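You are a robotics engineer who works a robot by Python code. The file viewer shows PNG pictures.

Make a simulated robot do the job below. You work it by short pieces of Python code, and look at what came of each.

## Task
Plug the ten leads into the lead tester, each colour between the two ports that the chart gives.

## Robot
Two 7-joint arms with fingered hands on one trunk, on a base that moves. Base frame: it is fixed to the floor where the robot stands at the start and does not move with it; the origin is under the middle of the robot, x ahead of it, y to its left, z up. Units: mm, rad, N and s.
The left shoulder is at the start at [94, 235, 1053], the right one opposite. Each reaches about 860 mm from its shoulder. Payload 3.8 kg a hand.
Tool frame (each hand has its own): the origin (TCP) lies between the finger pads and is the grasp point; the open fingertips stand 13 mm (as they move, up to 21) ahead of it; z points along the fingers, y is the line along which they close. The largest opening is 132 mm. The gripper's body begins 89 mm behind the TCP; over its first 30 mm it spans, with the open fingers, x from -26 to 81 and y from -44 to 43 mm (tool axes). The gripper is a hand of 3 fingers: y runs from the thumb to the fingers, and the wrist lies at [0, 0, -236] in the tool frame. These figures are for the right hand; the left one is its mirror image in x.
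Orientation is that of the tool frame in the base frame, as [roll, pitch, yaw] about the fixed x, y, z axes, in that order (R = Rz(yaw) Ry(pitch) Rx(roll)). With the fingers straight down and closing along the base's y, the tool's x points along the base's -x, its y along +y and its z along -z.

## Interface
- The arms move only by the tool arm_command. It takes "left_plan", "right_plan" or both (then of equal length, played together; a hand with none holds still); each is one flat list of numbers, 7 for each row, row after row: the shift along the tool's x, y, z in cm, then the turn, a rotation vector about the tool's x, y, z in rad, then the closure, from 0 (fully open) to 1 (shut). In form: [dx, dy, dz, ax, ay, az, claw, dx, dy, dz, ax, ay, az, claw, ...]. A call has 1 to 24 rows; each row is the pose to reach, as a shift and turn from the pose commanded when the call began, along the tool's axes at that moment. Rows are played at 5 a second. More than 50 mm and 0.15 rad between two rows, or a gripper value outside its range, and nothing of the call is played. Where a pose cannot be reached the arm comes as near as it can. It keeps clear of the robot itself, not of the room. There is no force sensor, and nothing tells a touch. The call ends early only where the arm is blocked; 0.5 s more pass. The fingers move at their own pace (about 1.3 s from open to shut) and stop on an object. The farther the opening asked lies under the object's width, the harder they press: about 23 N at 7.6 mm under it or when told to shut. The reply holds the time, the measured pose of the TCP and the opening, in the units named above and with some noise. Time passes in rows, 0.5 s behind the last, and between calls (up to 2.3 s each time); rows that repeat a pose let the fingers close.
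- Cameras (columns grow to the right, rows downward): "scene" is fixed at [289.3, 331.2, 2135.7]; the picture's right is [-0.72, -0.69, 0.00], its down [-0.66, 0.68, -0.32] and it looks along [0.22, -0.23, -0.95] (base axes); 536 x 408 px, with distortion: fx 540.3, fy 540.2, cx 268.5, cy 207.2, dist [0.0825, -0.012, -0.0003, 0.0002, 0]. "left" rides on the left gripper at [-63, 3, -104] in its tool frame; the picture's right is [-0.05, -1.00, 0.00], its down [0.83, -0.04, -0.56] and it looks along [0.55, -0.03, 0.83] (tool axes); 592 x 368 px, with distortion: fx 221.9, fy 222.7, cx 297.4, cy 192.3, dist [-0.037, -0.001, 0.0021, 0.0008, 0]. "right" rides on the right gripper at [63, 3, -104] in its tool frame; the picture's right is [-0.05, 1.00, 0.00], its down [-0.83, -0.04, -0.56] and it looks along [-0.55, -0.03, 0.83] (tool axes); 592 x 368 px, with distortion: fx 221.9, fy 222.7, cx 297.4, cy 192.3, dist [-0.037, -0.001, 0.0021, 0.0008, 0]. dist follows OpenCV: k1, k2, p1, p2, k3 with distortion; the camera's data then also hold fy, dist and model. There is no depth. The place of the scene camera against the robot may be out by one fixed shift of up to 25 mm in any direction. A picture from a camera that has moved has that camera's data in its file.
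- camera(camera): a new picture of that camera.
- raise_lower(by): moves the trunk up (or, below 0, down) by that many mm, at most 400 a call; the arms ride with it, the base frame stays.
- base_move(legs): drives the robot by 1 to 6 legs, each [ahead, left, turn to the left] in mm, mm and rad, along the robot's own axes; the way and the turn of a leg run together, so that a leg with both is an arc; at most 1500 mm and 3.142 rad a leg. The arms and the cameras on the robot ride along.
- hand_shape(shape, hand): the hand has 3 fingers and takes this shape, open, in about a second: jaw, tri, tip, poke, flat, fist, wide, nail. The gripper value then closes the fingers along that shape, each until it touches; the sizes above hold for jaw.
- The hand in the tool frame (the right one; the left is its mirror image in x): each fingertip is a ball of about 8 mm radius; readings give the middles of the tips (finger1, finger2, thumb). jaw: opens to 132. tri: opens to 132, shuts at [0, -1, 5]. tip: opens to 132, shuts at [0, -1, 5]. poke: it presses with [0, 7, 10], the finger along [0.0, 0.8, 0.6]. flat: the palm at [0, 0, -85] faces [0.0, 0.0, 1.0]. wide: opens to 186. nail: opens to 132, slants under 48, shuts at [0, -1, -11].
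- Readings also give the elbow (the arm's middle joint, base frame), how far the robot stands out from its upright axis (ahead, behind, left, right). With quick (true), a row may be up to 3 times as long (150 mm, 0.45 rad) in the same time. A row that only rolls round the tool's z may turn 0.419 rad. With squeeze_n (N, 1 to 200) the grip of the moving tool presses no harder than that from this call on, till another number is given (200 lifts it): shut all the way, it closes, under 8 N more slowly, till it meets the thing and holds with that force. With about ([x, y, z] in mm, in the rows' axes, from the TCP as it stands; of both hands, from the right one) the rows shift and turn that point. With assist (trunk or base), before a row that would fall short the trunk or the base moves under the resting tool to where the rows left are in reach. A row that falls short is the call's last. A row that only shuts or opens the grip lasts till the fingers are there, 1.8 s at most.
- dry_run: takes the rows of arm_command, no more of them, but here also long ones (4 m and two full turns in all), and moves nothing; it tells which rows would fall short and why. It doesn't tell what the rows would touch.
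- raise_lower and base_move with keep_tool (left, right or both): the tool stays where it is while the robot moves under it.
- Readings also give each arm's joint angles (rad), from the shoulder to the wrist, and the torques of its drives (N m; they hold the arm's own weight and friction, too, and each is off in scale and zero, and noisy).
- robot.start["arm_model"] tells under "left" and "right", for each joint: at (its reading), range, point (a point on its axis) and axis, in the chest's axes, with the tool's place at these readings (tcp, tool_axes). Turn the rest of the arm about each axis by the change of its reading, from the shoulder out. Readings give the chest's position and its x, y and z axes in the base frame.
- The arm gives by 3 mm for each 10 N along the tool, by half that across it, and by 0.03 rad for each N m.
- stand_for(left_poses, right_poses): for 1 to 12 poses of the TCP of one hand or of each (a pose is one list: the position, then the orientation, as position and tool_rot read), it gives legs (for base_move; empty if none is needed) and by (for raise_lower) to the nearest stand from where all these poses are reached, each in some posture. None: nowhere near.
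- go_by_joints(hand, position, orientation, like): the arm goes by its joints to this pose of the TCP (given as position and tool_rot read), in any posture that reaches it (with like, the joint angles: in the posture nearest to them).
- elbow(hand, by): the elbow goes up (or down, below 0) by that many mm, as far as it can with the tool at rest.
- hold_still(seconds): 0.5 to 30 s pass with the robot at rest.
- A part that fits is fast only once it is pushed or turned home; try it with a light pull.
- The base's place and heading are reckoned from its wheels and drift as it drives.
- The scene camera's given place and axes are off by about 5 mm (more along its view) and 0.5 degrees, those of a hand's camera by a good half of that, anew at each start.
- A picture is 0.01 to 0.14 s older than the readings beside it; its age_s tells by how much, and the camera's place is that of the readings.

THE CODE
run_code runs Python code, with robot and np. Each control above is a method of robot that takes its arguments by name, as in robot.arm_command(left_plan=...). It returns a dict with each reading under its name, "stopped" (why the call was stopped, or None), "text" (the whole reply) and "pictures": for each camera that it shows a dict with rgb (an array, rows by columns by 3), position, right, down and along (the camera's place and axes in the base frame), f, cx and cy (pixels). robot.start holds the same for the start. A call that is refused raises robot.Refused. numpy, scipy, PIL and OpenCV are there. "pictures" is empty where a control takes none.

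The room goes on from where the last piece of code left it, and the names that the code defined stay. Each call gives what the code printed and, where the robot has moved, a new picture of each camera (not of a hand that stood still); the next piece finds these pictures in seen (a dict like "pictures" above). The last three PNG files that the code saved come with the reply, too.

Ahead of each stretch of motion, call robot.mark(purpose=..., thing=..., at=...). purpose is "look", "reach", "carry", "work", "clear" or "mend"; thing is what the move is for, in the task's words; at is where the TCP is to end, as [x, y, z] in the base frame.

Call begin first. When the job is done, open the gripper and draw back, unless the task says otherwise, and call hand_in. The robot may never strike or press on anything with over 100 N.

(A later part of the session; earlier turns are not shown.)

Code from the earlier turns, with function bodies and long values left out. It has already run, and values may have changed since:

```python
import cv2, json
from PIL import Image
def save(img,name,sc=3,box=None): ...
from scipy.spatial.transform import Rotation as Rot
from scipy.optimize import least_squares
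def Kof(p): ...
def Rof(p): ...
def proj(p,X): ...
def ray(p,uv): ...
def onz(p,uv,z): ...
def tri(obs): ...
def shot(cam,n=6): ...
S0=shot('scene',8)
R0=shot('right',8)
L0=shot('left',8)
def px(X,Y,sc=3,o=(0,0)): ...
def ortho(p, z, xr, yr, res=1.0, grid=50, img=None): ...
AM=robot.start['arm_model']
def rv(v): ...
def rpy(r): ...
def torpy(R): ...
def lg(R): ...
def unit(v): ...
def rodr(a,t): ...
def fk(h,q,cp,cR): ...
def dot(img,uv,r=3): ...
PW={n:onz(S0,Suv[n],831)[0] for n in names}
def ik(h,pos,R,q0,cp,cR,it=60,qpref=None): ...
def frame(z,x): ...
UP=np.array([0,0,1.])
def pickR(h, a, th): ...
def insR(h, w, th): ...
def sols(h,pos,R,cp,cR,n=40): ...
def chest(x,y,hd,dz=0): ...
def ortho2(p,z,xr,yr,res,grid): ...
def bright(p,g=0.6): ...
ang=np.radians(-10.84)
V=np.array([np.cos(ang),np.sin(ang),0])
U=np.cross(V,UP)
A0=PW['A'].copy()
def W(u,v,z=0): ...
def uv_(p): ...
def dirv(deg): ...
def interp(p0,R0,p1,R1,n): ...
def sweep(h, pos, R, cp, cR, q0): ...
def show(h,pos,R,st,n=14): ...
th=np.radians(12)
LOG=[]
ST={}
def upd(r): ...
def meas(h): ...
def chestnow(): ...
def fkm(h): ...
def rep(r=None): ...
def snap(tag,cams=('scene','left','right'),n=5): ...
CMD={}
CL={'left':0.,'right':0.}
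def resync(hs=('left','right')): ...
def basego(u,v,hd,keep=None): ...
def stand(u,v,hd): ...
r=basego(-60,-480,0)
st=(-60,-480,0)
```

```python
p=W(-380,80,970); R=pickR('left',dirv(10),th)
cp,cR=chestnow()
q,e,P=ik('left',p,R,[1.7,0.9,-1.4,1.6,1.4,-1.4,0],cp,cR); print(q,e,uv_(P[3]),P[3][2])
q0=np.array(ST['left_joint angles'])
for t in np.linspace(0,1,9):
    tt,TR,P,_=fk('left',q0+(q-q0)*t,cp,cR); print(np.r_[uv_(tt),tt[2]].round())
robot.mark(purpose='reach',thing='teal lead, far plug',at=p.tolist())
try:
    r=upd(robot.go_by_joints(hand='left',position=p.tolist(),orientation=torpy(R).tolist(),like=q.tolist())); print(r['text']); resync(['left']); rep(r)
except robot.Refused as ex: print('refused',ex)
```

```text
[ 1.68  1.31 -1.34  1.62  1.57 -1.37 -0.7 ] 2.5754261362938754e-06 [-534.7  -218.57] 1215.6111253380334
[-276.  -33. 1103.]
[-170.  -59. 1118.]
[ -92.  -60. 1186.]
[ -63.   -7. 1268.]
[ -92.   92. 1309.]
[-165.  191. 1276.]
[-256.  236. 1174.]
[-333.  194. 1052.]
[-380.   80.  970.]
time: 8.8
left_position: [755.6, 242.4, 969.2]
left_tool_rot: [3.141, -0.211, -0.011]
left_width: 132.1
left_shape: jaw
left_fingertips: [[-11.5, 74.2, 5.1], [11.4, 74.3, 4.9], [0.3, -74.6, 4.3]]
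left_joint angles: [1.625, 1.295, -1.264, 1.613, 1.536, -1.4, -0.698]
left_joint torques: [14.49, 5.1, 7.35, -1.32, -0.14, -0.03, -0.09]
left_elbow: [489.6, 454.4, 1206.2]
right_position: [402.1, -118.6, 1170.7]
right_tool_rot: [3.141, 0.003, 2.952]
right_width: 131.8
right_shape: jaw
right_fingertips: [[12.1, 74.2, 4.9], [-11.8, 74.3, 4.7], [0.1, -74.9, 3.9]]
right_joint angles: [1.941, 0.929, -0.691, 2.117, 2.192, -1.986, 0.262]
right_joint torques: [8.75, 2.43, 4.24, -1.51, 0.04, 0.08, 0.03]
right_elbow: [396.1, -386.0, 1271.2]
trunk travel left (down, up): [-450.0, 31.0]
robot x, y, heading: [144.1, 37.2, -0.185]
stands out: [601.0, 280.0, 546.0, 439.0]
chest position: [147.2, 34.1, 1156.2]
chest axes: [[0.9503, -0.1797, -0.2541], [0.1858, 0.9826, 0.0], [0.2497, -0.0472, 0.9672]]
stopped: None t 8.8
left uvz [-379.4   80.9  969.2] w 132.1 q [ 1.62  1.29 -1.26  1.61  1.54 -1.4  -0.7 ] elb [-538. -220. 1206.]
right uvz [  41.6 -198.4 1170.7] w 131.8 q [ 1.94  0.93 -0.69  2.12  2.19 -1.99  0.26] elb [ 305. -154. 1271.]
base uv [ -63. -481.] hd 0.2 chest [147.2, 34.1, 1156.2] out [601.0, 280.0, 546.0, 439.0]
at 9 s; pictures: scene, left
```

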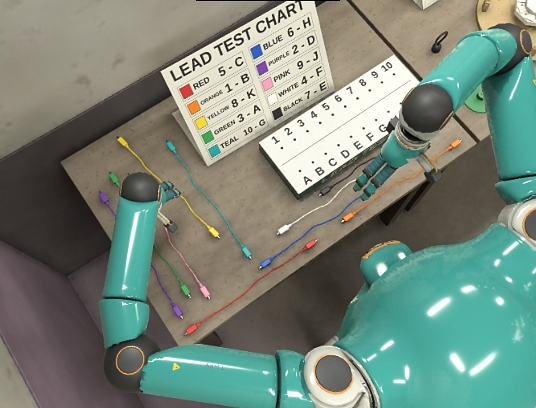

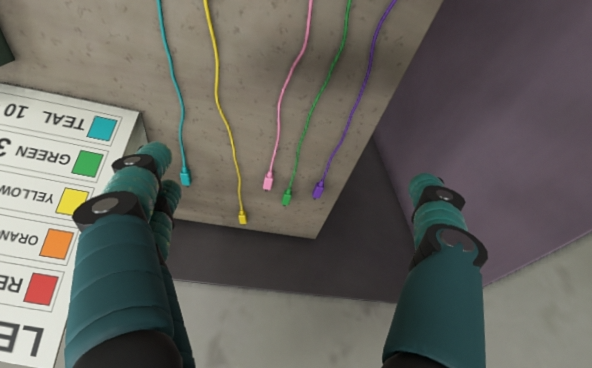

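```python
from scipy.interpolate import PchipInterpolator
from scipy.spatial.transform import Slerp
def cl(w): return float(np.clip(1-w/132.,0,1))
def dense(h,wps,n=300,smooth=0.12):
    P=[CMD[h][0]]+[np.array(w[0],float) for w in wps]; Rs=[CMD[h][1]]+[w[1] for w in wps]
    C=[CL[h]]
    for w in wps: C.append(C[-1] if len(w)<3 or w[2] is None else w[2])
    seg=[max(np.linalg.norm(P[i+1]-P[i])/50,np.linalg.norm(lg(Rs[i+1]@Rs[i].T))/.15,1e-3) for i in range(len(wps))]
    s=np.r_[0,np.cumsum(seg)]/sum(seg); t=np.linspace(0,1,n)
    PP=np.array([np.interp(t,s,np.array(P)[:,k]) for k in range(3)]).T
    Q=Slerp(s,Rot.from_matrix(Rs))(np.clip(t,0,s[-1])).as_quat()
    for i in range(1,n):
        if Q[i]@Q[i-1]<0: Q[i]*=-1
    if len(wps)>1 and smooth:
        from scipy.ndimage import gaussian_filter1d
        def sm(X):
            Y=np.r_[2*X[0]-X[:0:-1],X,2*X[-1]-X[-2::-1]]
            return gaussian_filter1d(Y,smooth*n/2,axis=0)[n-1:2*n-1]
        PP=sm(PP); Q=sm(Q)
    return t,PP,Rot.from_quat(Q).as_matrix(),np.interp(t,s,C)
def prof(n,ramp=2.0):
    t=np.arange(n)+.5; v=np.minimum(1,np.minimum(t/ramp,(n-t)/(ramp*1.25))); return np.cumsum(v)/v.sum()
def plan(ws,step=46,rot=0.145,nmin=1,smooth=0.12):
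    D={h:dense(h,w,smooth=smooth) for h,w in ws.items()}
    for n in range(nmin,200):
        out={}; ok=True
        for h,(t,PP,RR,CC) in D.items():
            s=prof(n); P=np.array([np.interp(s,t,PP[:,k]) for k in range(3)]).T
            R=Slerp(t,Rot.from_matrix(RR))(np.clip(s,0,1)).as_matrix(); C=np.interp(s,t,CC)
            dp=np.linalg.norm(np.diff(np.r_[[CMD[h][0]],P],axis=0),axis=1).max()
            RA=np.r_[[CMD[h][1]],R]; dr=max(np.linalg.norm(lg(RA[i+1]@RA[i].T)) for i in range(n))
            if dp>step or dr>rot: ok=False;break
            out[h]=list(zip(P,R,C))
        if ok: return out
def rows(h,poses):
    p0,R0=CMD[h]; o=[]
    for p,R,c in poses: o+=list(R0.T@(p-p0)/10)+list(lg(R0.T@R))+[c]
    return [float(x) for x in o]
def play(pl,**kw):
    n=len(next(iter(pl.values()))); k=int(np.ceil(n/24)); cuts=np.linspace(0,n,k+1).round().astype(int)
    for a,b in zip(cuts[:-1],cuts[1:]):
        r=upd(robot.arm_command(**{h+'_plan':rows(h,pl[h][a:b]) for h in pl},**kw))
        for h in pl: CMD[h]=pl[h][b-1][:2]; CL[h]=float(pl[h][b-1][2])
        if r['stopped']: print('STOPPED',r['stopped']); print(r['text']); resync(list(pl)); return r
    for h in pl:
        p,R=meas(h); print(h,'rows',n,'err',(p-CMD[h][0]).round(1),(lg(R@CMD[h][1].T)*1000).round())
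    return r
def dry(pl):
    n=len(next(iter(pl.values()))); idx=np.unique(np.linspace(0,n-1,min(n,24)).round().astype(int))
    r=robot.dry_run(**{h+'_plan':rows(h,[pl[h][i] for i in idx]) for h in pl}); print('dry',n,'rows:',r['text'].split('\n')[0][:600] if 'every row is in reach' in r['text'] else r['text']); return 'every row is in reach' in r['text']
def simq(h,poses,st=None,q0=None,every=3):
    cp,cR=chestnow() if st is None else stand(*st); q=np.array(ST[h+'_joint angles'] if q0 is None else q0)
    for i,(p,R,c) in enumerate(poses):
        q,e,P=ik(h,p,R,q,cp,cR)
        if i%every==0 or i==len(poses)-1: print('  ',h,i,q,'%.3f'%e,np.r_[uv_(P[3]),P[3][2]].round())
    return q
d=snap('leftwait',('scene','left'))
L1=LOG[2]['left']; 
for nm,uv in [('body',(317.5,119.5)),('cable',(321,85))]: print(nm,uv_(onz(L1,uv,788)[0]))
print(uv_(onz(d['scene'],(245.5,252),788)[0]))
save(d['scene']['rgb'],'a.png',10,(215,220,285,280))
p=W(-237,-82,790); R=pickR('right',dirv(180),th)
mid=W(-90,-150,1010)
pl=plan({'right':[(mid,pickR('right',dirv(-90),th/2),cl(70)),(p-70*R[:,2],R,cl(28))],'left':[(*CMD['left'],cl(28))]},rot=0.149,step=49)
dry(pl); simq('right',pl['right'])
```

```text
body [-235.8   -85.52]
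cable [-235.8   -26.09]
[-233.97  -88.37]
dry 24 rows: every row is in reach
   right 0 [ 1.95  0.93 -0.71  2.12  2.18 -1.98  0.3 ] 0.000 [ 303. -152. 1271.]
   right 3 [ 1.97  0.86 -0.88  2.12  2.07 -1.87  0.68] 0.000 [ 280. -143. 1271.]
   right 6 [ 2.    0.76 -1.06  2.08  1.95 -1.77  1.11] 0.000 [ 247. -131. 1267.]
   right 9 [ 2.01  0.64 -1.2   1.98  1.86 -1.69  1.53] 0.000 [ 208. -122. 1257.]
   right 12 [ 2.    0.5  -1.32  1.81  1.82 -1.62  1.89] 0.000 [ 167. -116. 1239.]
   right 15 [ 1.97  0.36 -1.4   1.56  1.81 -1.57  2.19] 0.000 [ 127. -115. 1215.]
   right 18 [ 1.93  0.22 -1.45  1.29  1.83 -1.51  2.46] 0.000 [  86. -121. 1186.]
   right 21 [ 1.88  0.05 -1.48  0.96  1.85 -1.46  2.71] 0.000 [  42. -137. 1153.]
   right 23 [ 1.86 -0.   -1.49  0.85  1.86 -1.45  2.77] 0.000 [  28. -145. 1144.]
at 9 s; pictures: scene, a.png
```

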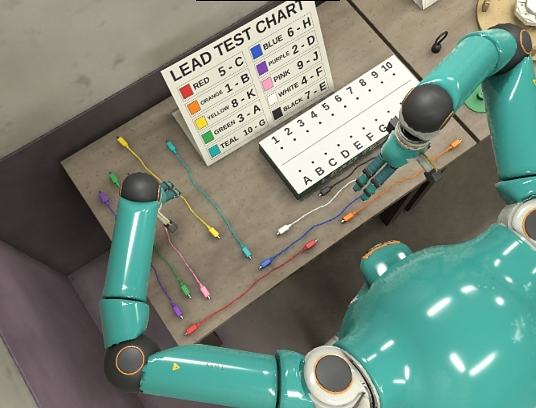

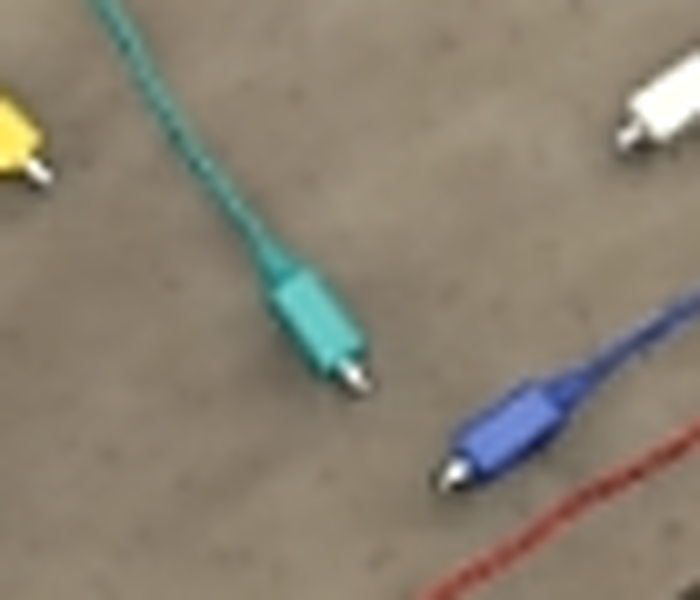

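```python
p=W(-236,-80,794); R=pickR('right',dirv(180),th)
pl=plan({'right':[(mid,pickR('right',dirv(-90),th/2),cl(70)),(p-55*R[:,2],R,cl(28))],'left':[(*CMD['left'],cl(28))]},rot=0.149,step=49)
robot.mark(purpose='reach',thing='teal lead, near plug',at=p.tolist())
r=play(pl); rep(r); print(ST['right_fingertips'],ST['left_fingertips'])
d=snap('teal_pre_R')
save(d['right']['rgb'],'a.png',3); save(d['left']['rgb'],'b.png',3)
```

```text
right rows 24 err [ 0.8 -0.3 -1.8] [-5. -1.  1.]
left rows 24 err [ 0.4 -0.3  0.1] [-0. -2.  0.]
stopped: None t 14.0
left uvz [-379.4   81.   969.3] w 28.8 q [ 1.63  1.3  -1.26  1.62  1.54 -1.41 -0.69] elb [-535. -219. 1205.]
right uvz [-235.8  -67.7  846. ] w 29.4 q [ 1.92 -0.01 -1.63  0.85  1.99 -1.37  2.74] elb [  24. -145. 1152.]
base uv [ -63. -481.] hd 0.2 chest [148.1, 33.9, 1155.9] out [593.0, 280.0, 546.0, 318.0]
[[12.0, 21.8, 5.1], [-11.7, 21.9, 4.9], [-0.5, -22.8, 4.4]] [[-11.6, 21.5, 4.2], [12.4, 22.4, 4.7], [0.3, -23.0, 3.4]]
at 14 s; pictures: scene, right, left, a.png, b.png
```

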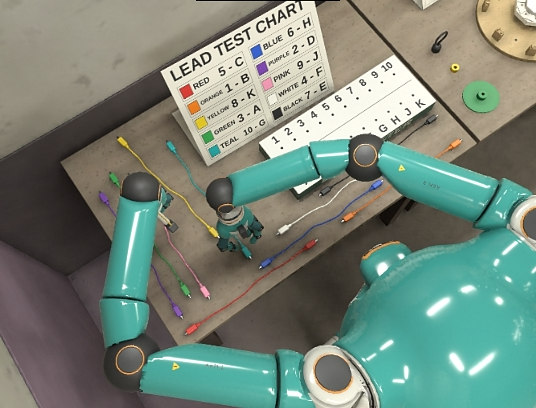

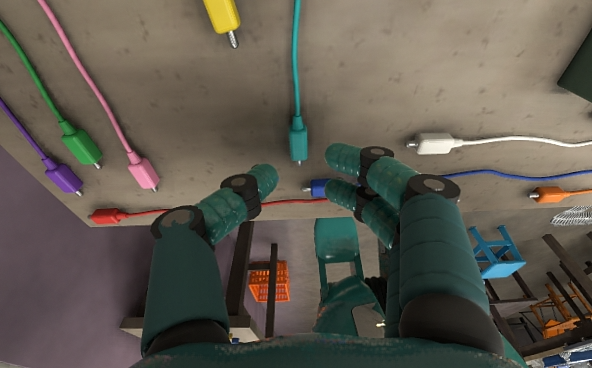

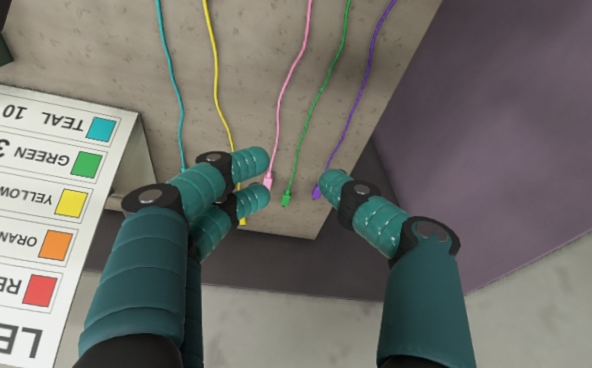

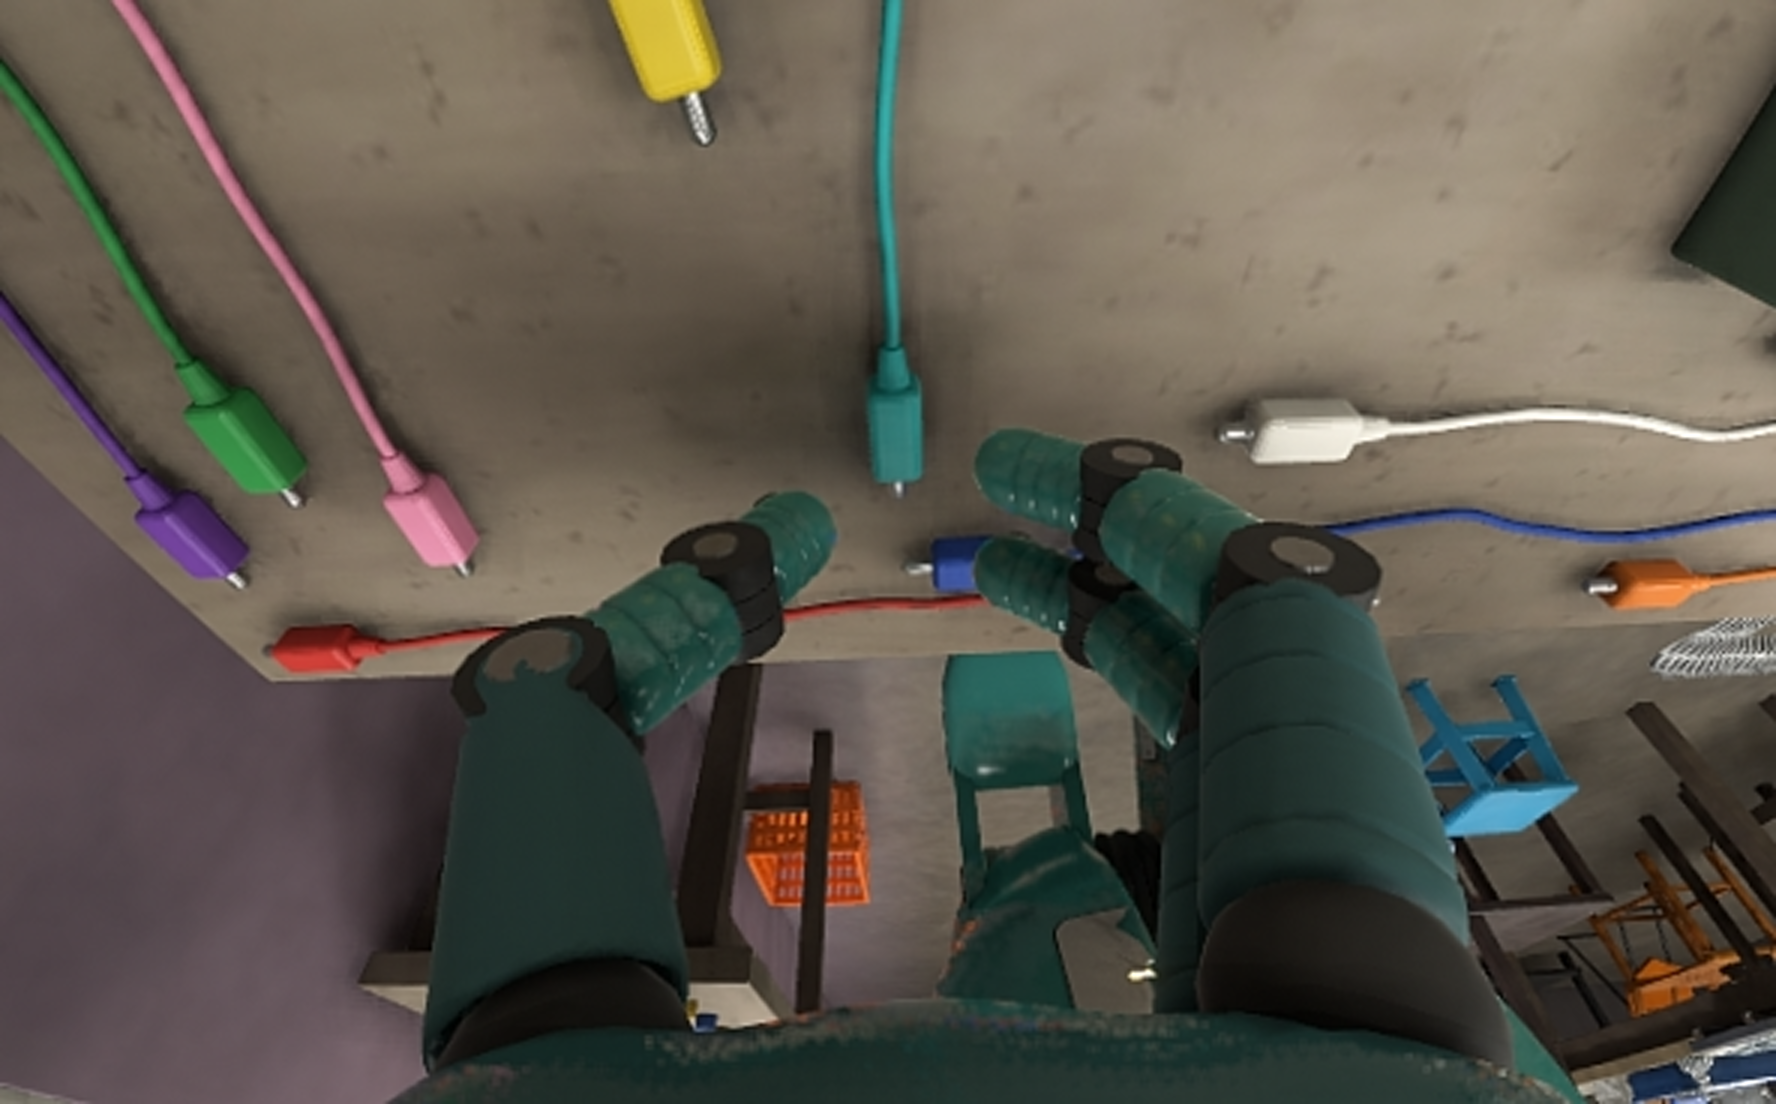

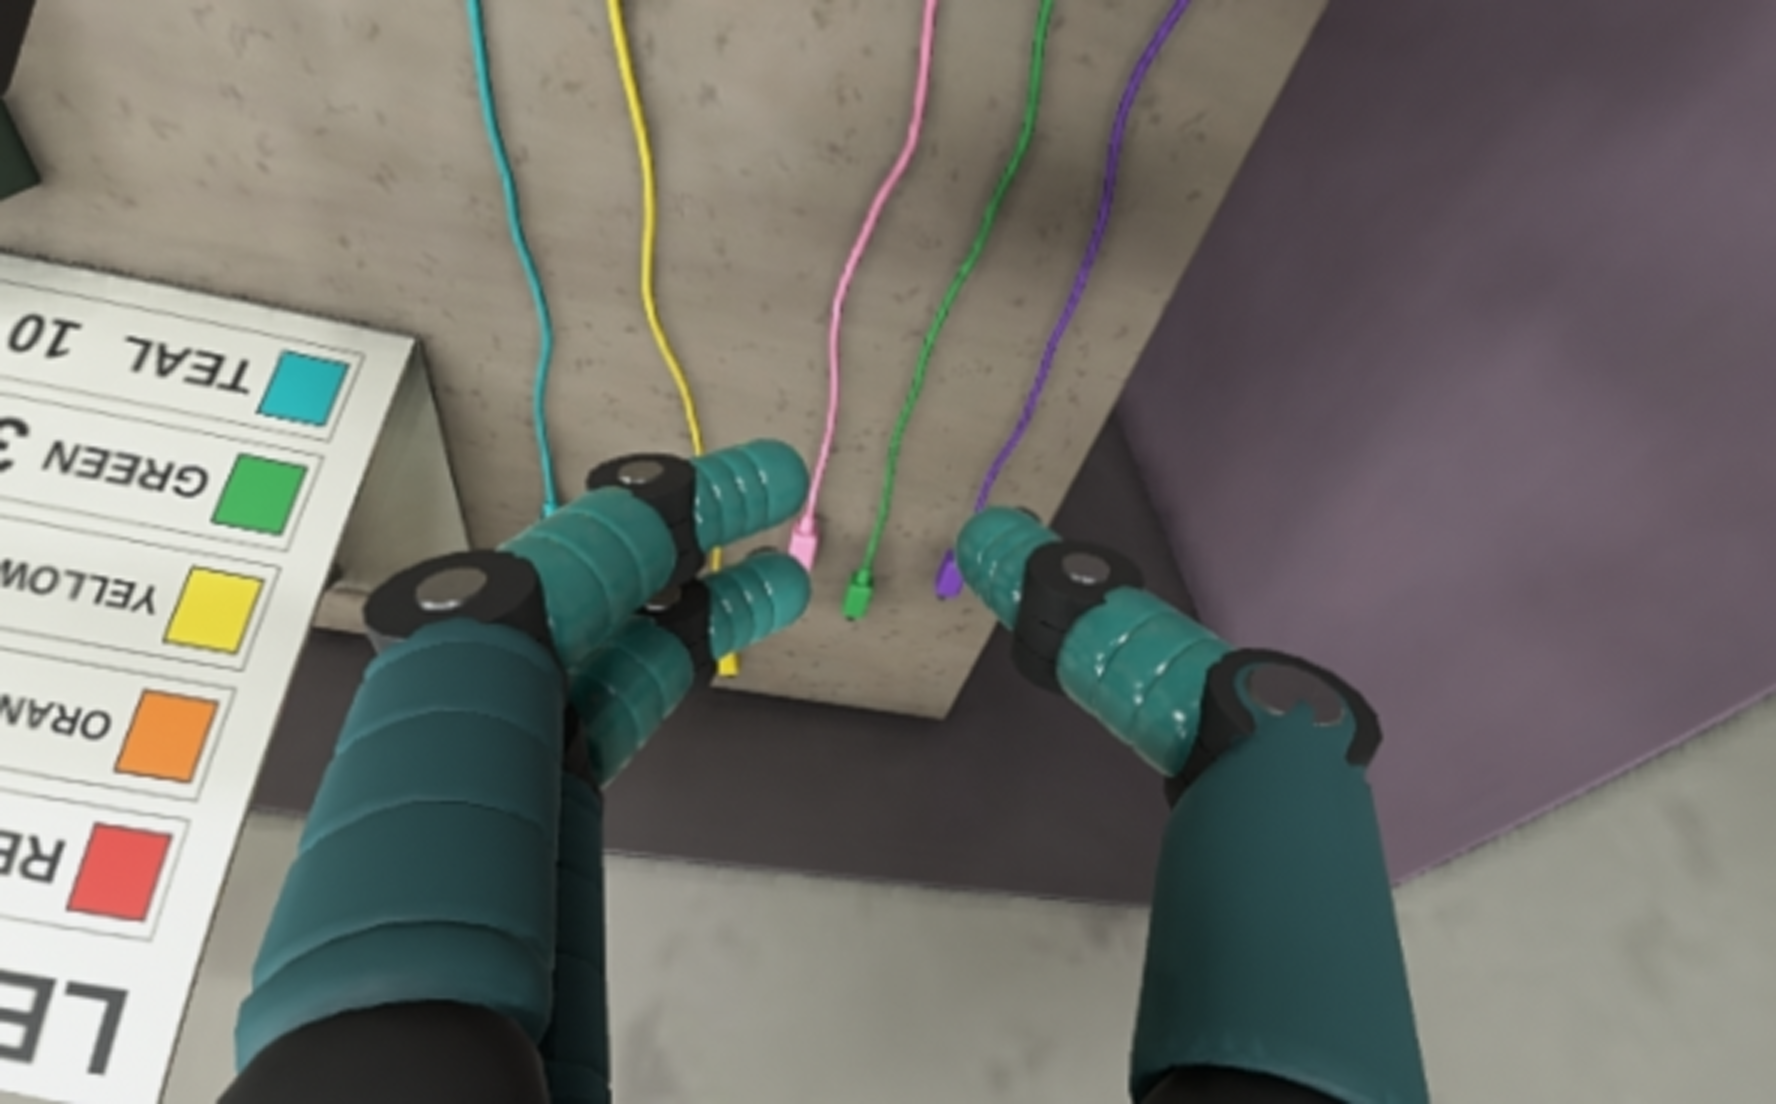

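```python
def toolcam(h,p,pose=None):
    tp,TR=meas(h) if pose is None else pose
    return dict(p,position=TR.T@(p['position']-tp),right=TR.T@p['right'],down=TR.T@p['down'],along=TR.T@p['along'])
for h in('left','right'):
    A=[]
    for e in LOG:
        if h in e:
            pose=(np.array(e['st'][h+'_position']),rpy(e['st'][h+'_tool_rot'])); t=toolcam(h,e[h],pose); A.append(np.r_[t['position'],t['right']*100,t['down']*100,t['along']*100])
    print(h);print(np.array(A))
def onplane(p,uv,n,d):
    r=ray(p,uv); n=np.array(n,float); t=(d-p['position']@n)/(r@n); return p['position']+r*t[:,None]
tc=toolcam('right',d['right'])
print('f1 dip',onplane(tc,px(1132,455),[1,0,0],21.5),'pip',onplane(tc,px(1301,553),[1,0,0],22.5))
print('th dip',onplane(tc,px(716,545),[1,0,0],10),'pip',onplane(tc,px(527,651),[1,0,0],11))
print(proj(tc,ST['right_fingertips'])*3+1)
save(d['right']['rgb'],'a.png',12,(240,100,370,210))
save(d['right']['rgb'],'b.png',12,(30,105,170,230))
save(d['right']['rgb'],'c.png',12,(390,110,520,180))
```

```text
left
[[ -60.7     3.5  -103.94   -5.23  -99.86   -0.34   83.     -4.16  -55.61   55.53   -3.19   83.11]
 [ -62.      3.6  -103.33   -5.27  -99.87   -0.3    82.94   -4.21  -55.69   55.6    -3.19   83.06]
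 [ -62.56    1.75 -103.56   -5.04  -99.88    0.05   83.14   -4.23  -55.41   55.35   -2.75   83.23]
 [ -64.52    2.6  -104.53   -5.09  -99.87   -0.12   83.03   -4.17  -55.58   55.5    -2.92   83.14]
 [ -64.52    2.7  -104.6    -5.11  -99.87   -0.16   83.1    -4.16  -55.47   55.38   -2.97   83.21]]
right
[[  63.01    2.67 -105.9    -4.88   99.88   -0.2   -83.13   -4.17  -55.43  -55.38   -2.55   83.23]
 [  62.52    2.68 -104.58   -4.99   99.88    0.06  -83.06   -4.12  -55.53  -55.47   -2.83   83.16]
 [  62.68    2.23 -104.88   -5.     99.87    0.22  -83.11   -4.03  -55.45  -55.37   -2.96   83.22]
 [  62.37    3.9  -105.03   -4.96   99.88    0.11  -83.11   -4.07  -55.47  -55.39   -2.83   83.21]]
f1 dip [[ 21.5   37.13 -13.51]] pip [[ 22.5   46.7  -43.41]]
th dip [[ 10.   -26.83 -14.94]] pip [[ 11.   -45.11 -40.97]]
[[1007.52  466.28]
 [1002.9   577.19]
 [ 770.24  539.2 ]]
at 14 s; pictures: a.png, b.png, c.png
```

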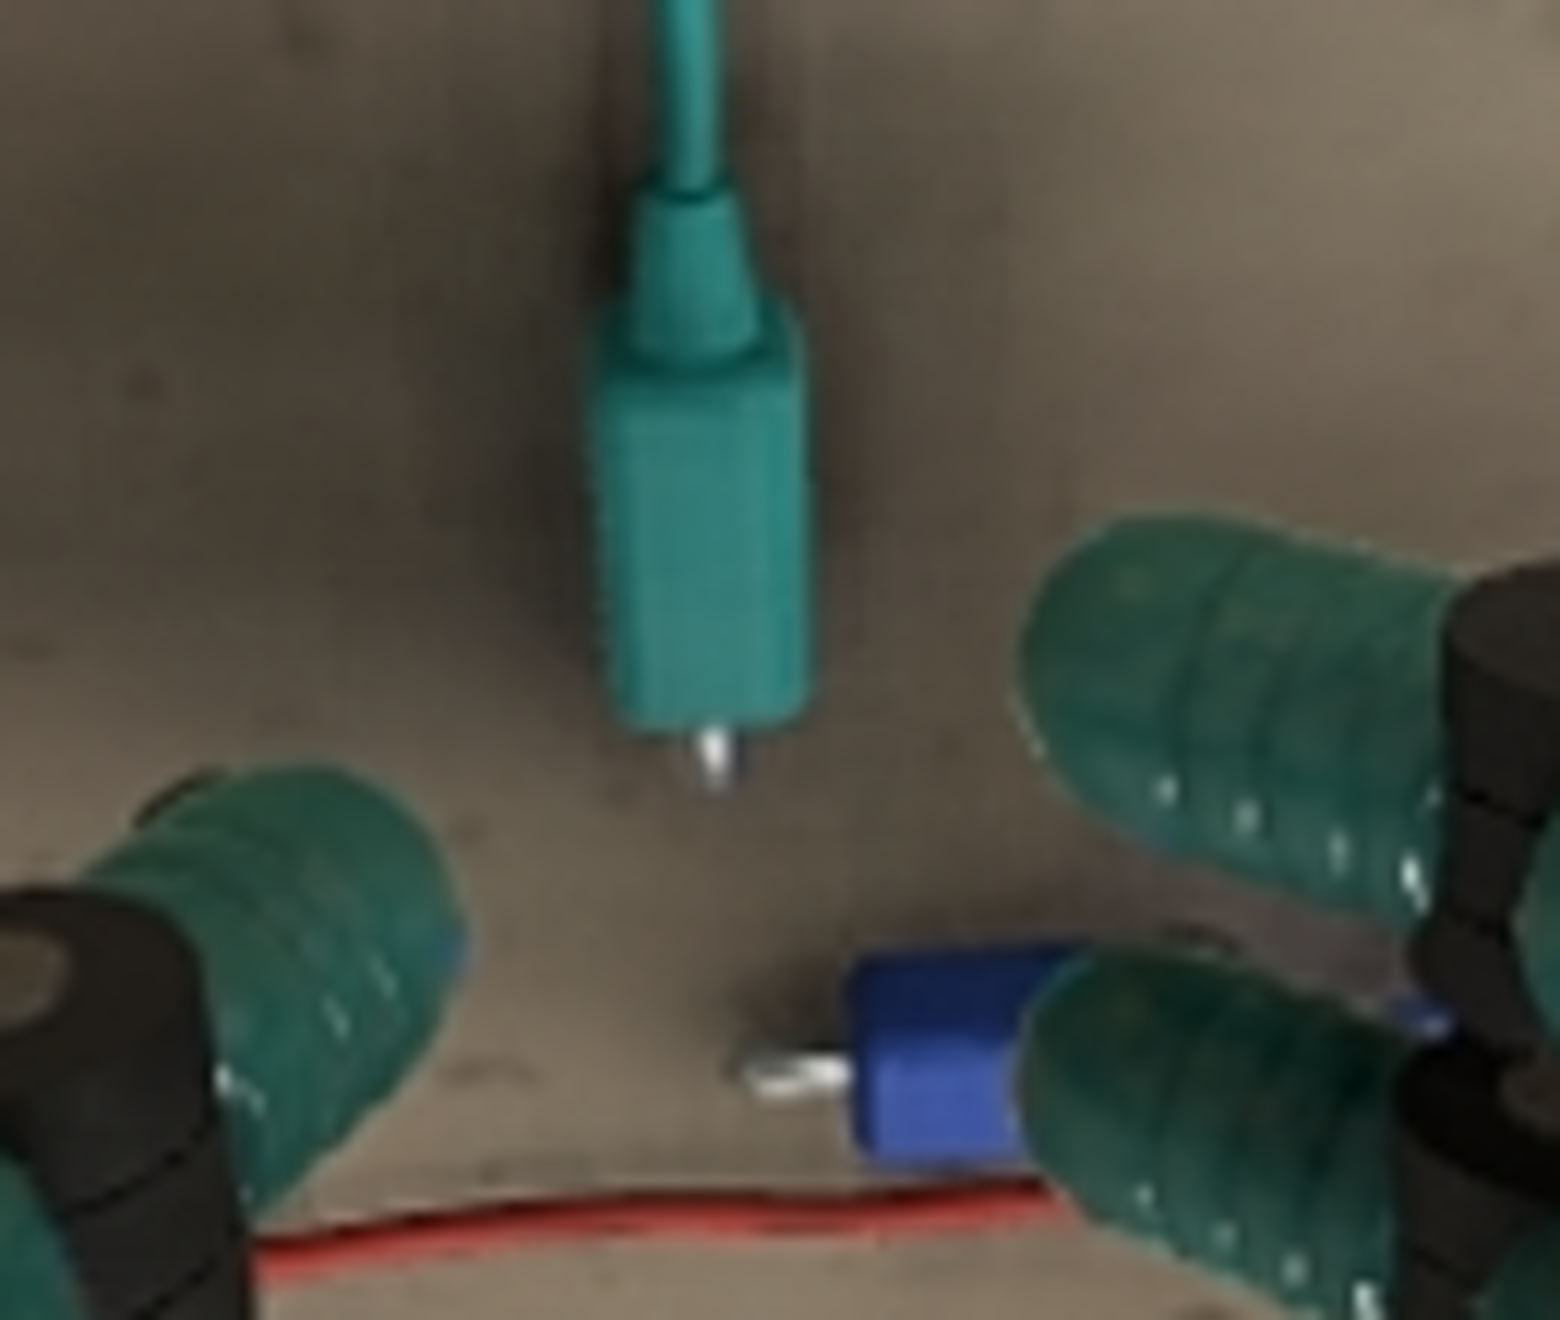

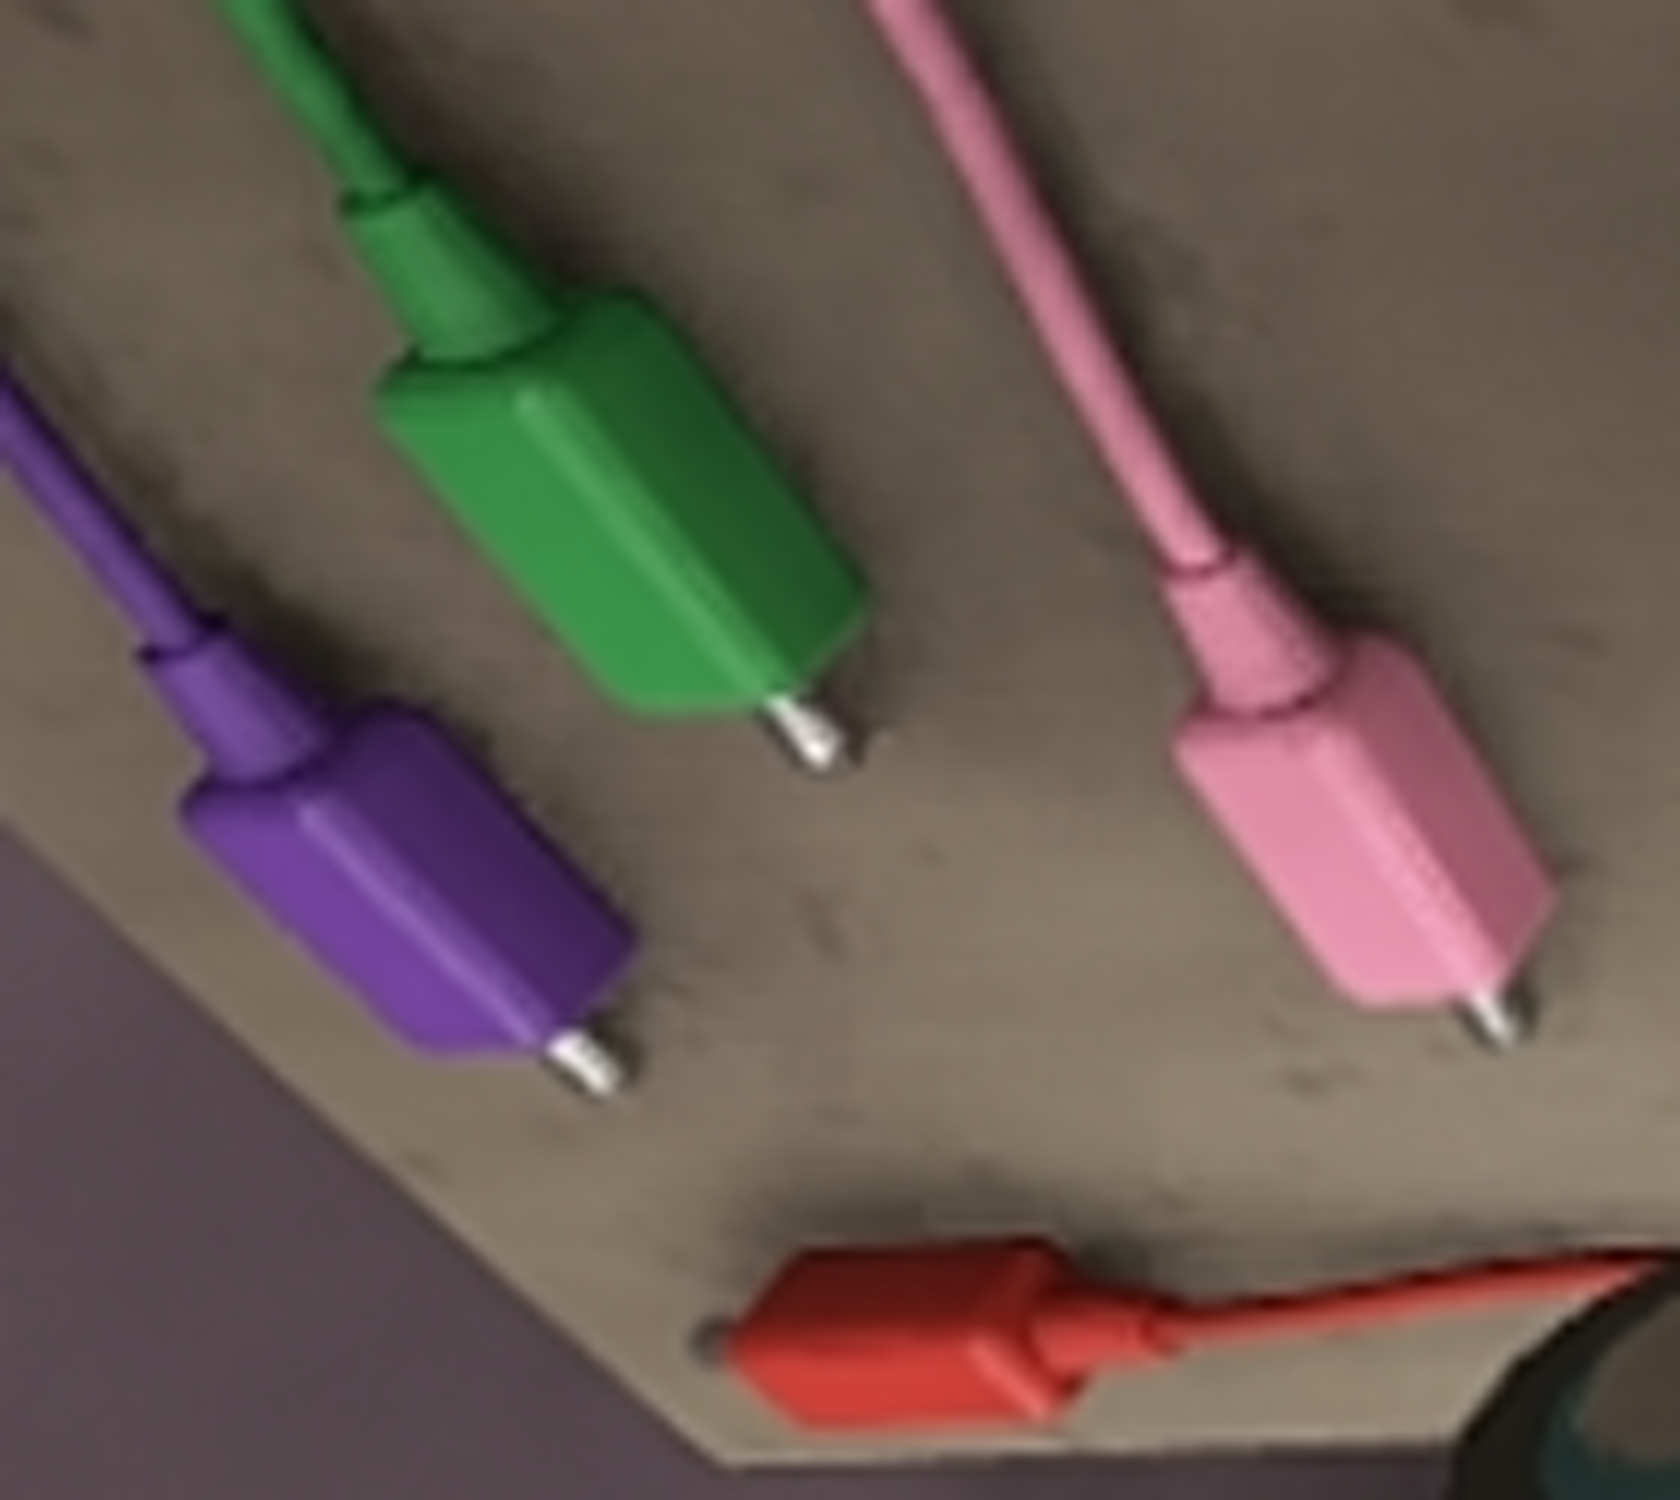

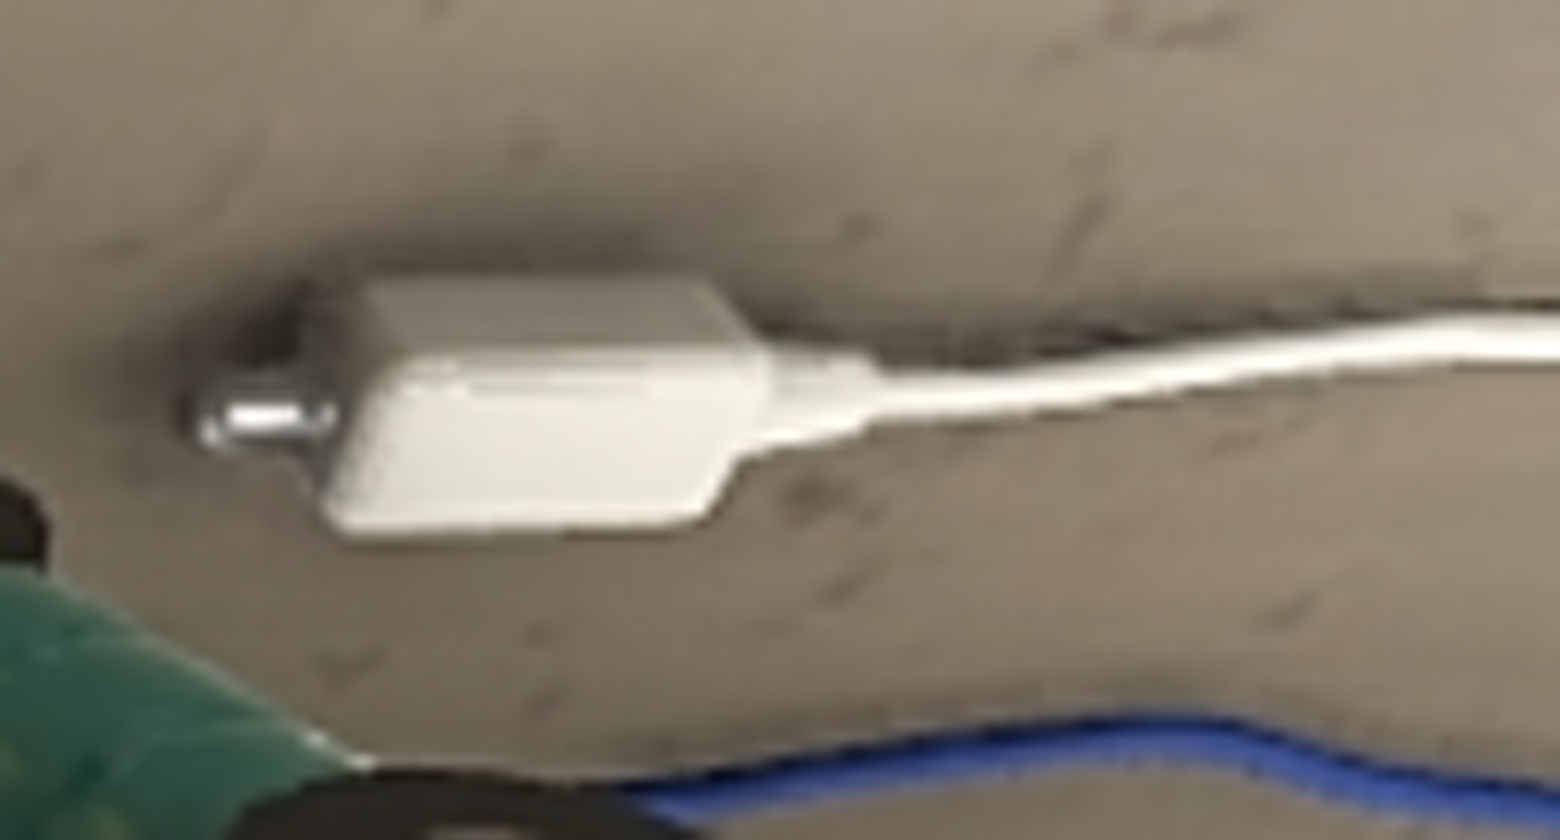

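```python
from scipy.ndimage import map_coordinates, gaussian_filter1d
INTR={k:R0[k] for k in('f','fy','cx','cy','dist')}
Rn=Rof(dict(right=np.array([-4.98,99.88,0.1]),down=np.array([-83.1,-4.1,-55.47]),along=np.array([-55.42,-2.82,83.2])))
MX=np.diag([-1,1,1.])
NOM={'right':(np.array([62.7,2.9,-104.4]),Rn),'left':(np.array([-62.7,2.9,-104.4]),MX@Rn@np.diag([-1,1,1.]))}
MNT={'right':np.zeros(6),'left':np.zeros(6)}
def mkcam(pos,R,rgb=None,intr=None): return dict(intr or INTR,position=np.array(pos,float),right=R[:,0],down=R[:,1],along=R[:,2],rgb=rgb)
def tcam(h,rgb=None,m=None):
    m=MNT[h] if m is None else m
    return mkcam(NOM[h][0]+m[:3],rv(m[3:]/1000)@NOM[h][1],rgb)
def wcam(h,pose,rgb=None,m=None):
    t=tcam(h,None,m); return mkcam(pose[0]+pose[1]@t['position'],pose[1]@Rof(t),rgb)
def samp(img,xy): return np.stack([map_coordinates(img[...,c].astype(float),[xy[...,1],xy[...,0]],order=1,mode='nearest') for c in range(3)],-1)
def edge(img,uv,nr,rg=3.,sig=None,col=None):
    t=np.arange(-rg-1.5,rg+1.51,.125); S=samp(img,uv[:,None]+nr[:,None]*t[None,:,None])
    Gd=gaussian_filter1d(S,4,axis=1,order=1)*8
    if col is None: g=np.linalg.norm(Gd,axis=2)
    else:
        dv=S[:,t>1.2].mean(1)-S[:,(t<-1.0)&(t>-2.5)].mean(1); dv/=np.linalg.norm(dv,axis=1)[:,None]+1e-6
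        g=np.clip((Gd*dv[:,None]).sum(2),0,None)
    w=g*np.exp(-t**2/(2*(sig or rg)**2))*(np.abs(t)<=rg)
    pk=np.zeros_like(g,bool); pk[:,1:-1]=(g[:,1:-1]>=g[:,:-2])&(g[:,1:-1]>g[:,2:])
    i=(w*pk).argmax(1); ok=(w*pk).max(1)>0; i=np.clip(i,1,len(t)-2); k=np.arange(len(uv))
    a,b,c=g[k,i-1],g[k,i],g[k,i+1]; o=t[i]+.125*np.clip(.5*(a-c)/(a-2*b+c-1e-9),-1,1)
    return o,b*ok
def sphere_rim(cam,c,r,phis):
    d=c-cam['position']; D=np.linalg.norm(d); d/=D; e1=unit(cam['right']-d*(cam['right']@d)); e2=np.cross(d,e1)
    return c-d*r*r/D+r*np.sqrt(1-r*r/D/D)*(np.cos(phis)[:,None]*e1+np.sin(phis)[:,None]*e2)
def overlay(img,groups,box,sc,name=None):
    im=np.ascontiguousarray(cv2.resize(img[box[1]:box[3],box[0]:box[2]],None,fx=sc,fy=sc,interpolation=cv2.INTER_CUBIC))
    for pts,col in groups:
        for u,v in np.atleast_2d(pts):
            if np.isfinite(u+v) and abs(u)+abs(v)<5000: cv2.circle(im,(int(round((u-box[0]+.5)*sc-.5)),int(round((v-box[1]+.5)*sc-.5))),max(1,sc//6),col,-1)
    if name: Image.fromarray(im).save(name)
    return im
# arcs (deg, picture angles) of the free outline of every tip
ARC={'right':{'open':[(0,(215,345)),(1,(170,260)),(2,(215,380))],'half':[(0,(120,270)),(1,(130,260)),(2,(255,385))]},
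     'left':{'open':[(1,(225,370)),(0,(290,380)),(2,(160,320))],'half':[(1,(270,420)),(0,(290,410)),(2,(155,275))]}}
TIPD={h:[] for h in('left','right')}
for h in TIPD:
    for key,es in(('open',[LOG[0],LOG[1],LOG[2]]),('half',[LOG[-1]])):
        for e in es:
            for i,(a,b) in ARC[h][key]: TIPD[h].append((e[h]['rgb'],np.array(e['st'][h+'_fingertips'][i]),np.radians(np.arange(a,b,8. if key=='half' else 20.)),key))
def fit_tips(h,it=6):
    x=np.r_[MNT[h],8.]
    for k in range(it):
        cam=tcam(h,m=x[:6]); obs=[]
        for img,c,ph,key in TIPD[h]:
            uv=proj(cam,sphere_rim(cam,c,x[6],ph)); nr=uv-proj(cam,c); nr/=np.linalg.norm(nr,axis=1)[:,None]
            o,s=edge(img,uv,nr,5 if k<2 else 2,col=1); obs.append((uv+nr*o[:,None],nr,s>3))
        def f(x):
            cam=tcam(h,m=x[:6])
            return np.r_[np.concatenate([((proj(cam,sphere_rim(cam,c,x[6],ph))-q)*nr).sum(1)*ok for (img,c,ph,key),(q,nr,ok) in zip(TIPD[h],obs)]),x[:3]/3,x[3:6]/3]
        s=least_squares(f,x,loss='soft_l1',f_scale=.5); x=s.x
    print(h,x,'rms',np.sqrt(np.mean(s.fun**2))); return x,obs
ims=[]
for h in TIPD:
    x,obs=fit_tips(h); MNT[h]=x[:6]; cam=tcam(h); row=[]
    for key in('open','half'):
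        gs=[];img=None
        for (im,c,ph,k),(q,nr,ok) in zip(TIPD[h],obs):
            if k==key: img=im; gs+=[(proj(cam,sphere_rim(cam,c,x[6],np.radians(np.arange(0,360,10)))),(255,0,0)),(q,(255,255,0))]
        row.append(overlay(img,gs,(120,125,470,220),5))
    Image.fromarray(np.vstack(row)).save(h+'.png')
```

```text
left [-0.53 -2.44  3.38 -2.44  0.32  2.57  8.67] rms 0.758005294909279
right [  2.58  -3.97  -7.16 -10.01   0.04  -8.95   8.24] rms 0.8243812380132636
at 14 s; pictures: left.png, right.png
```

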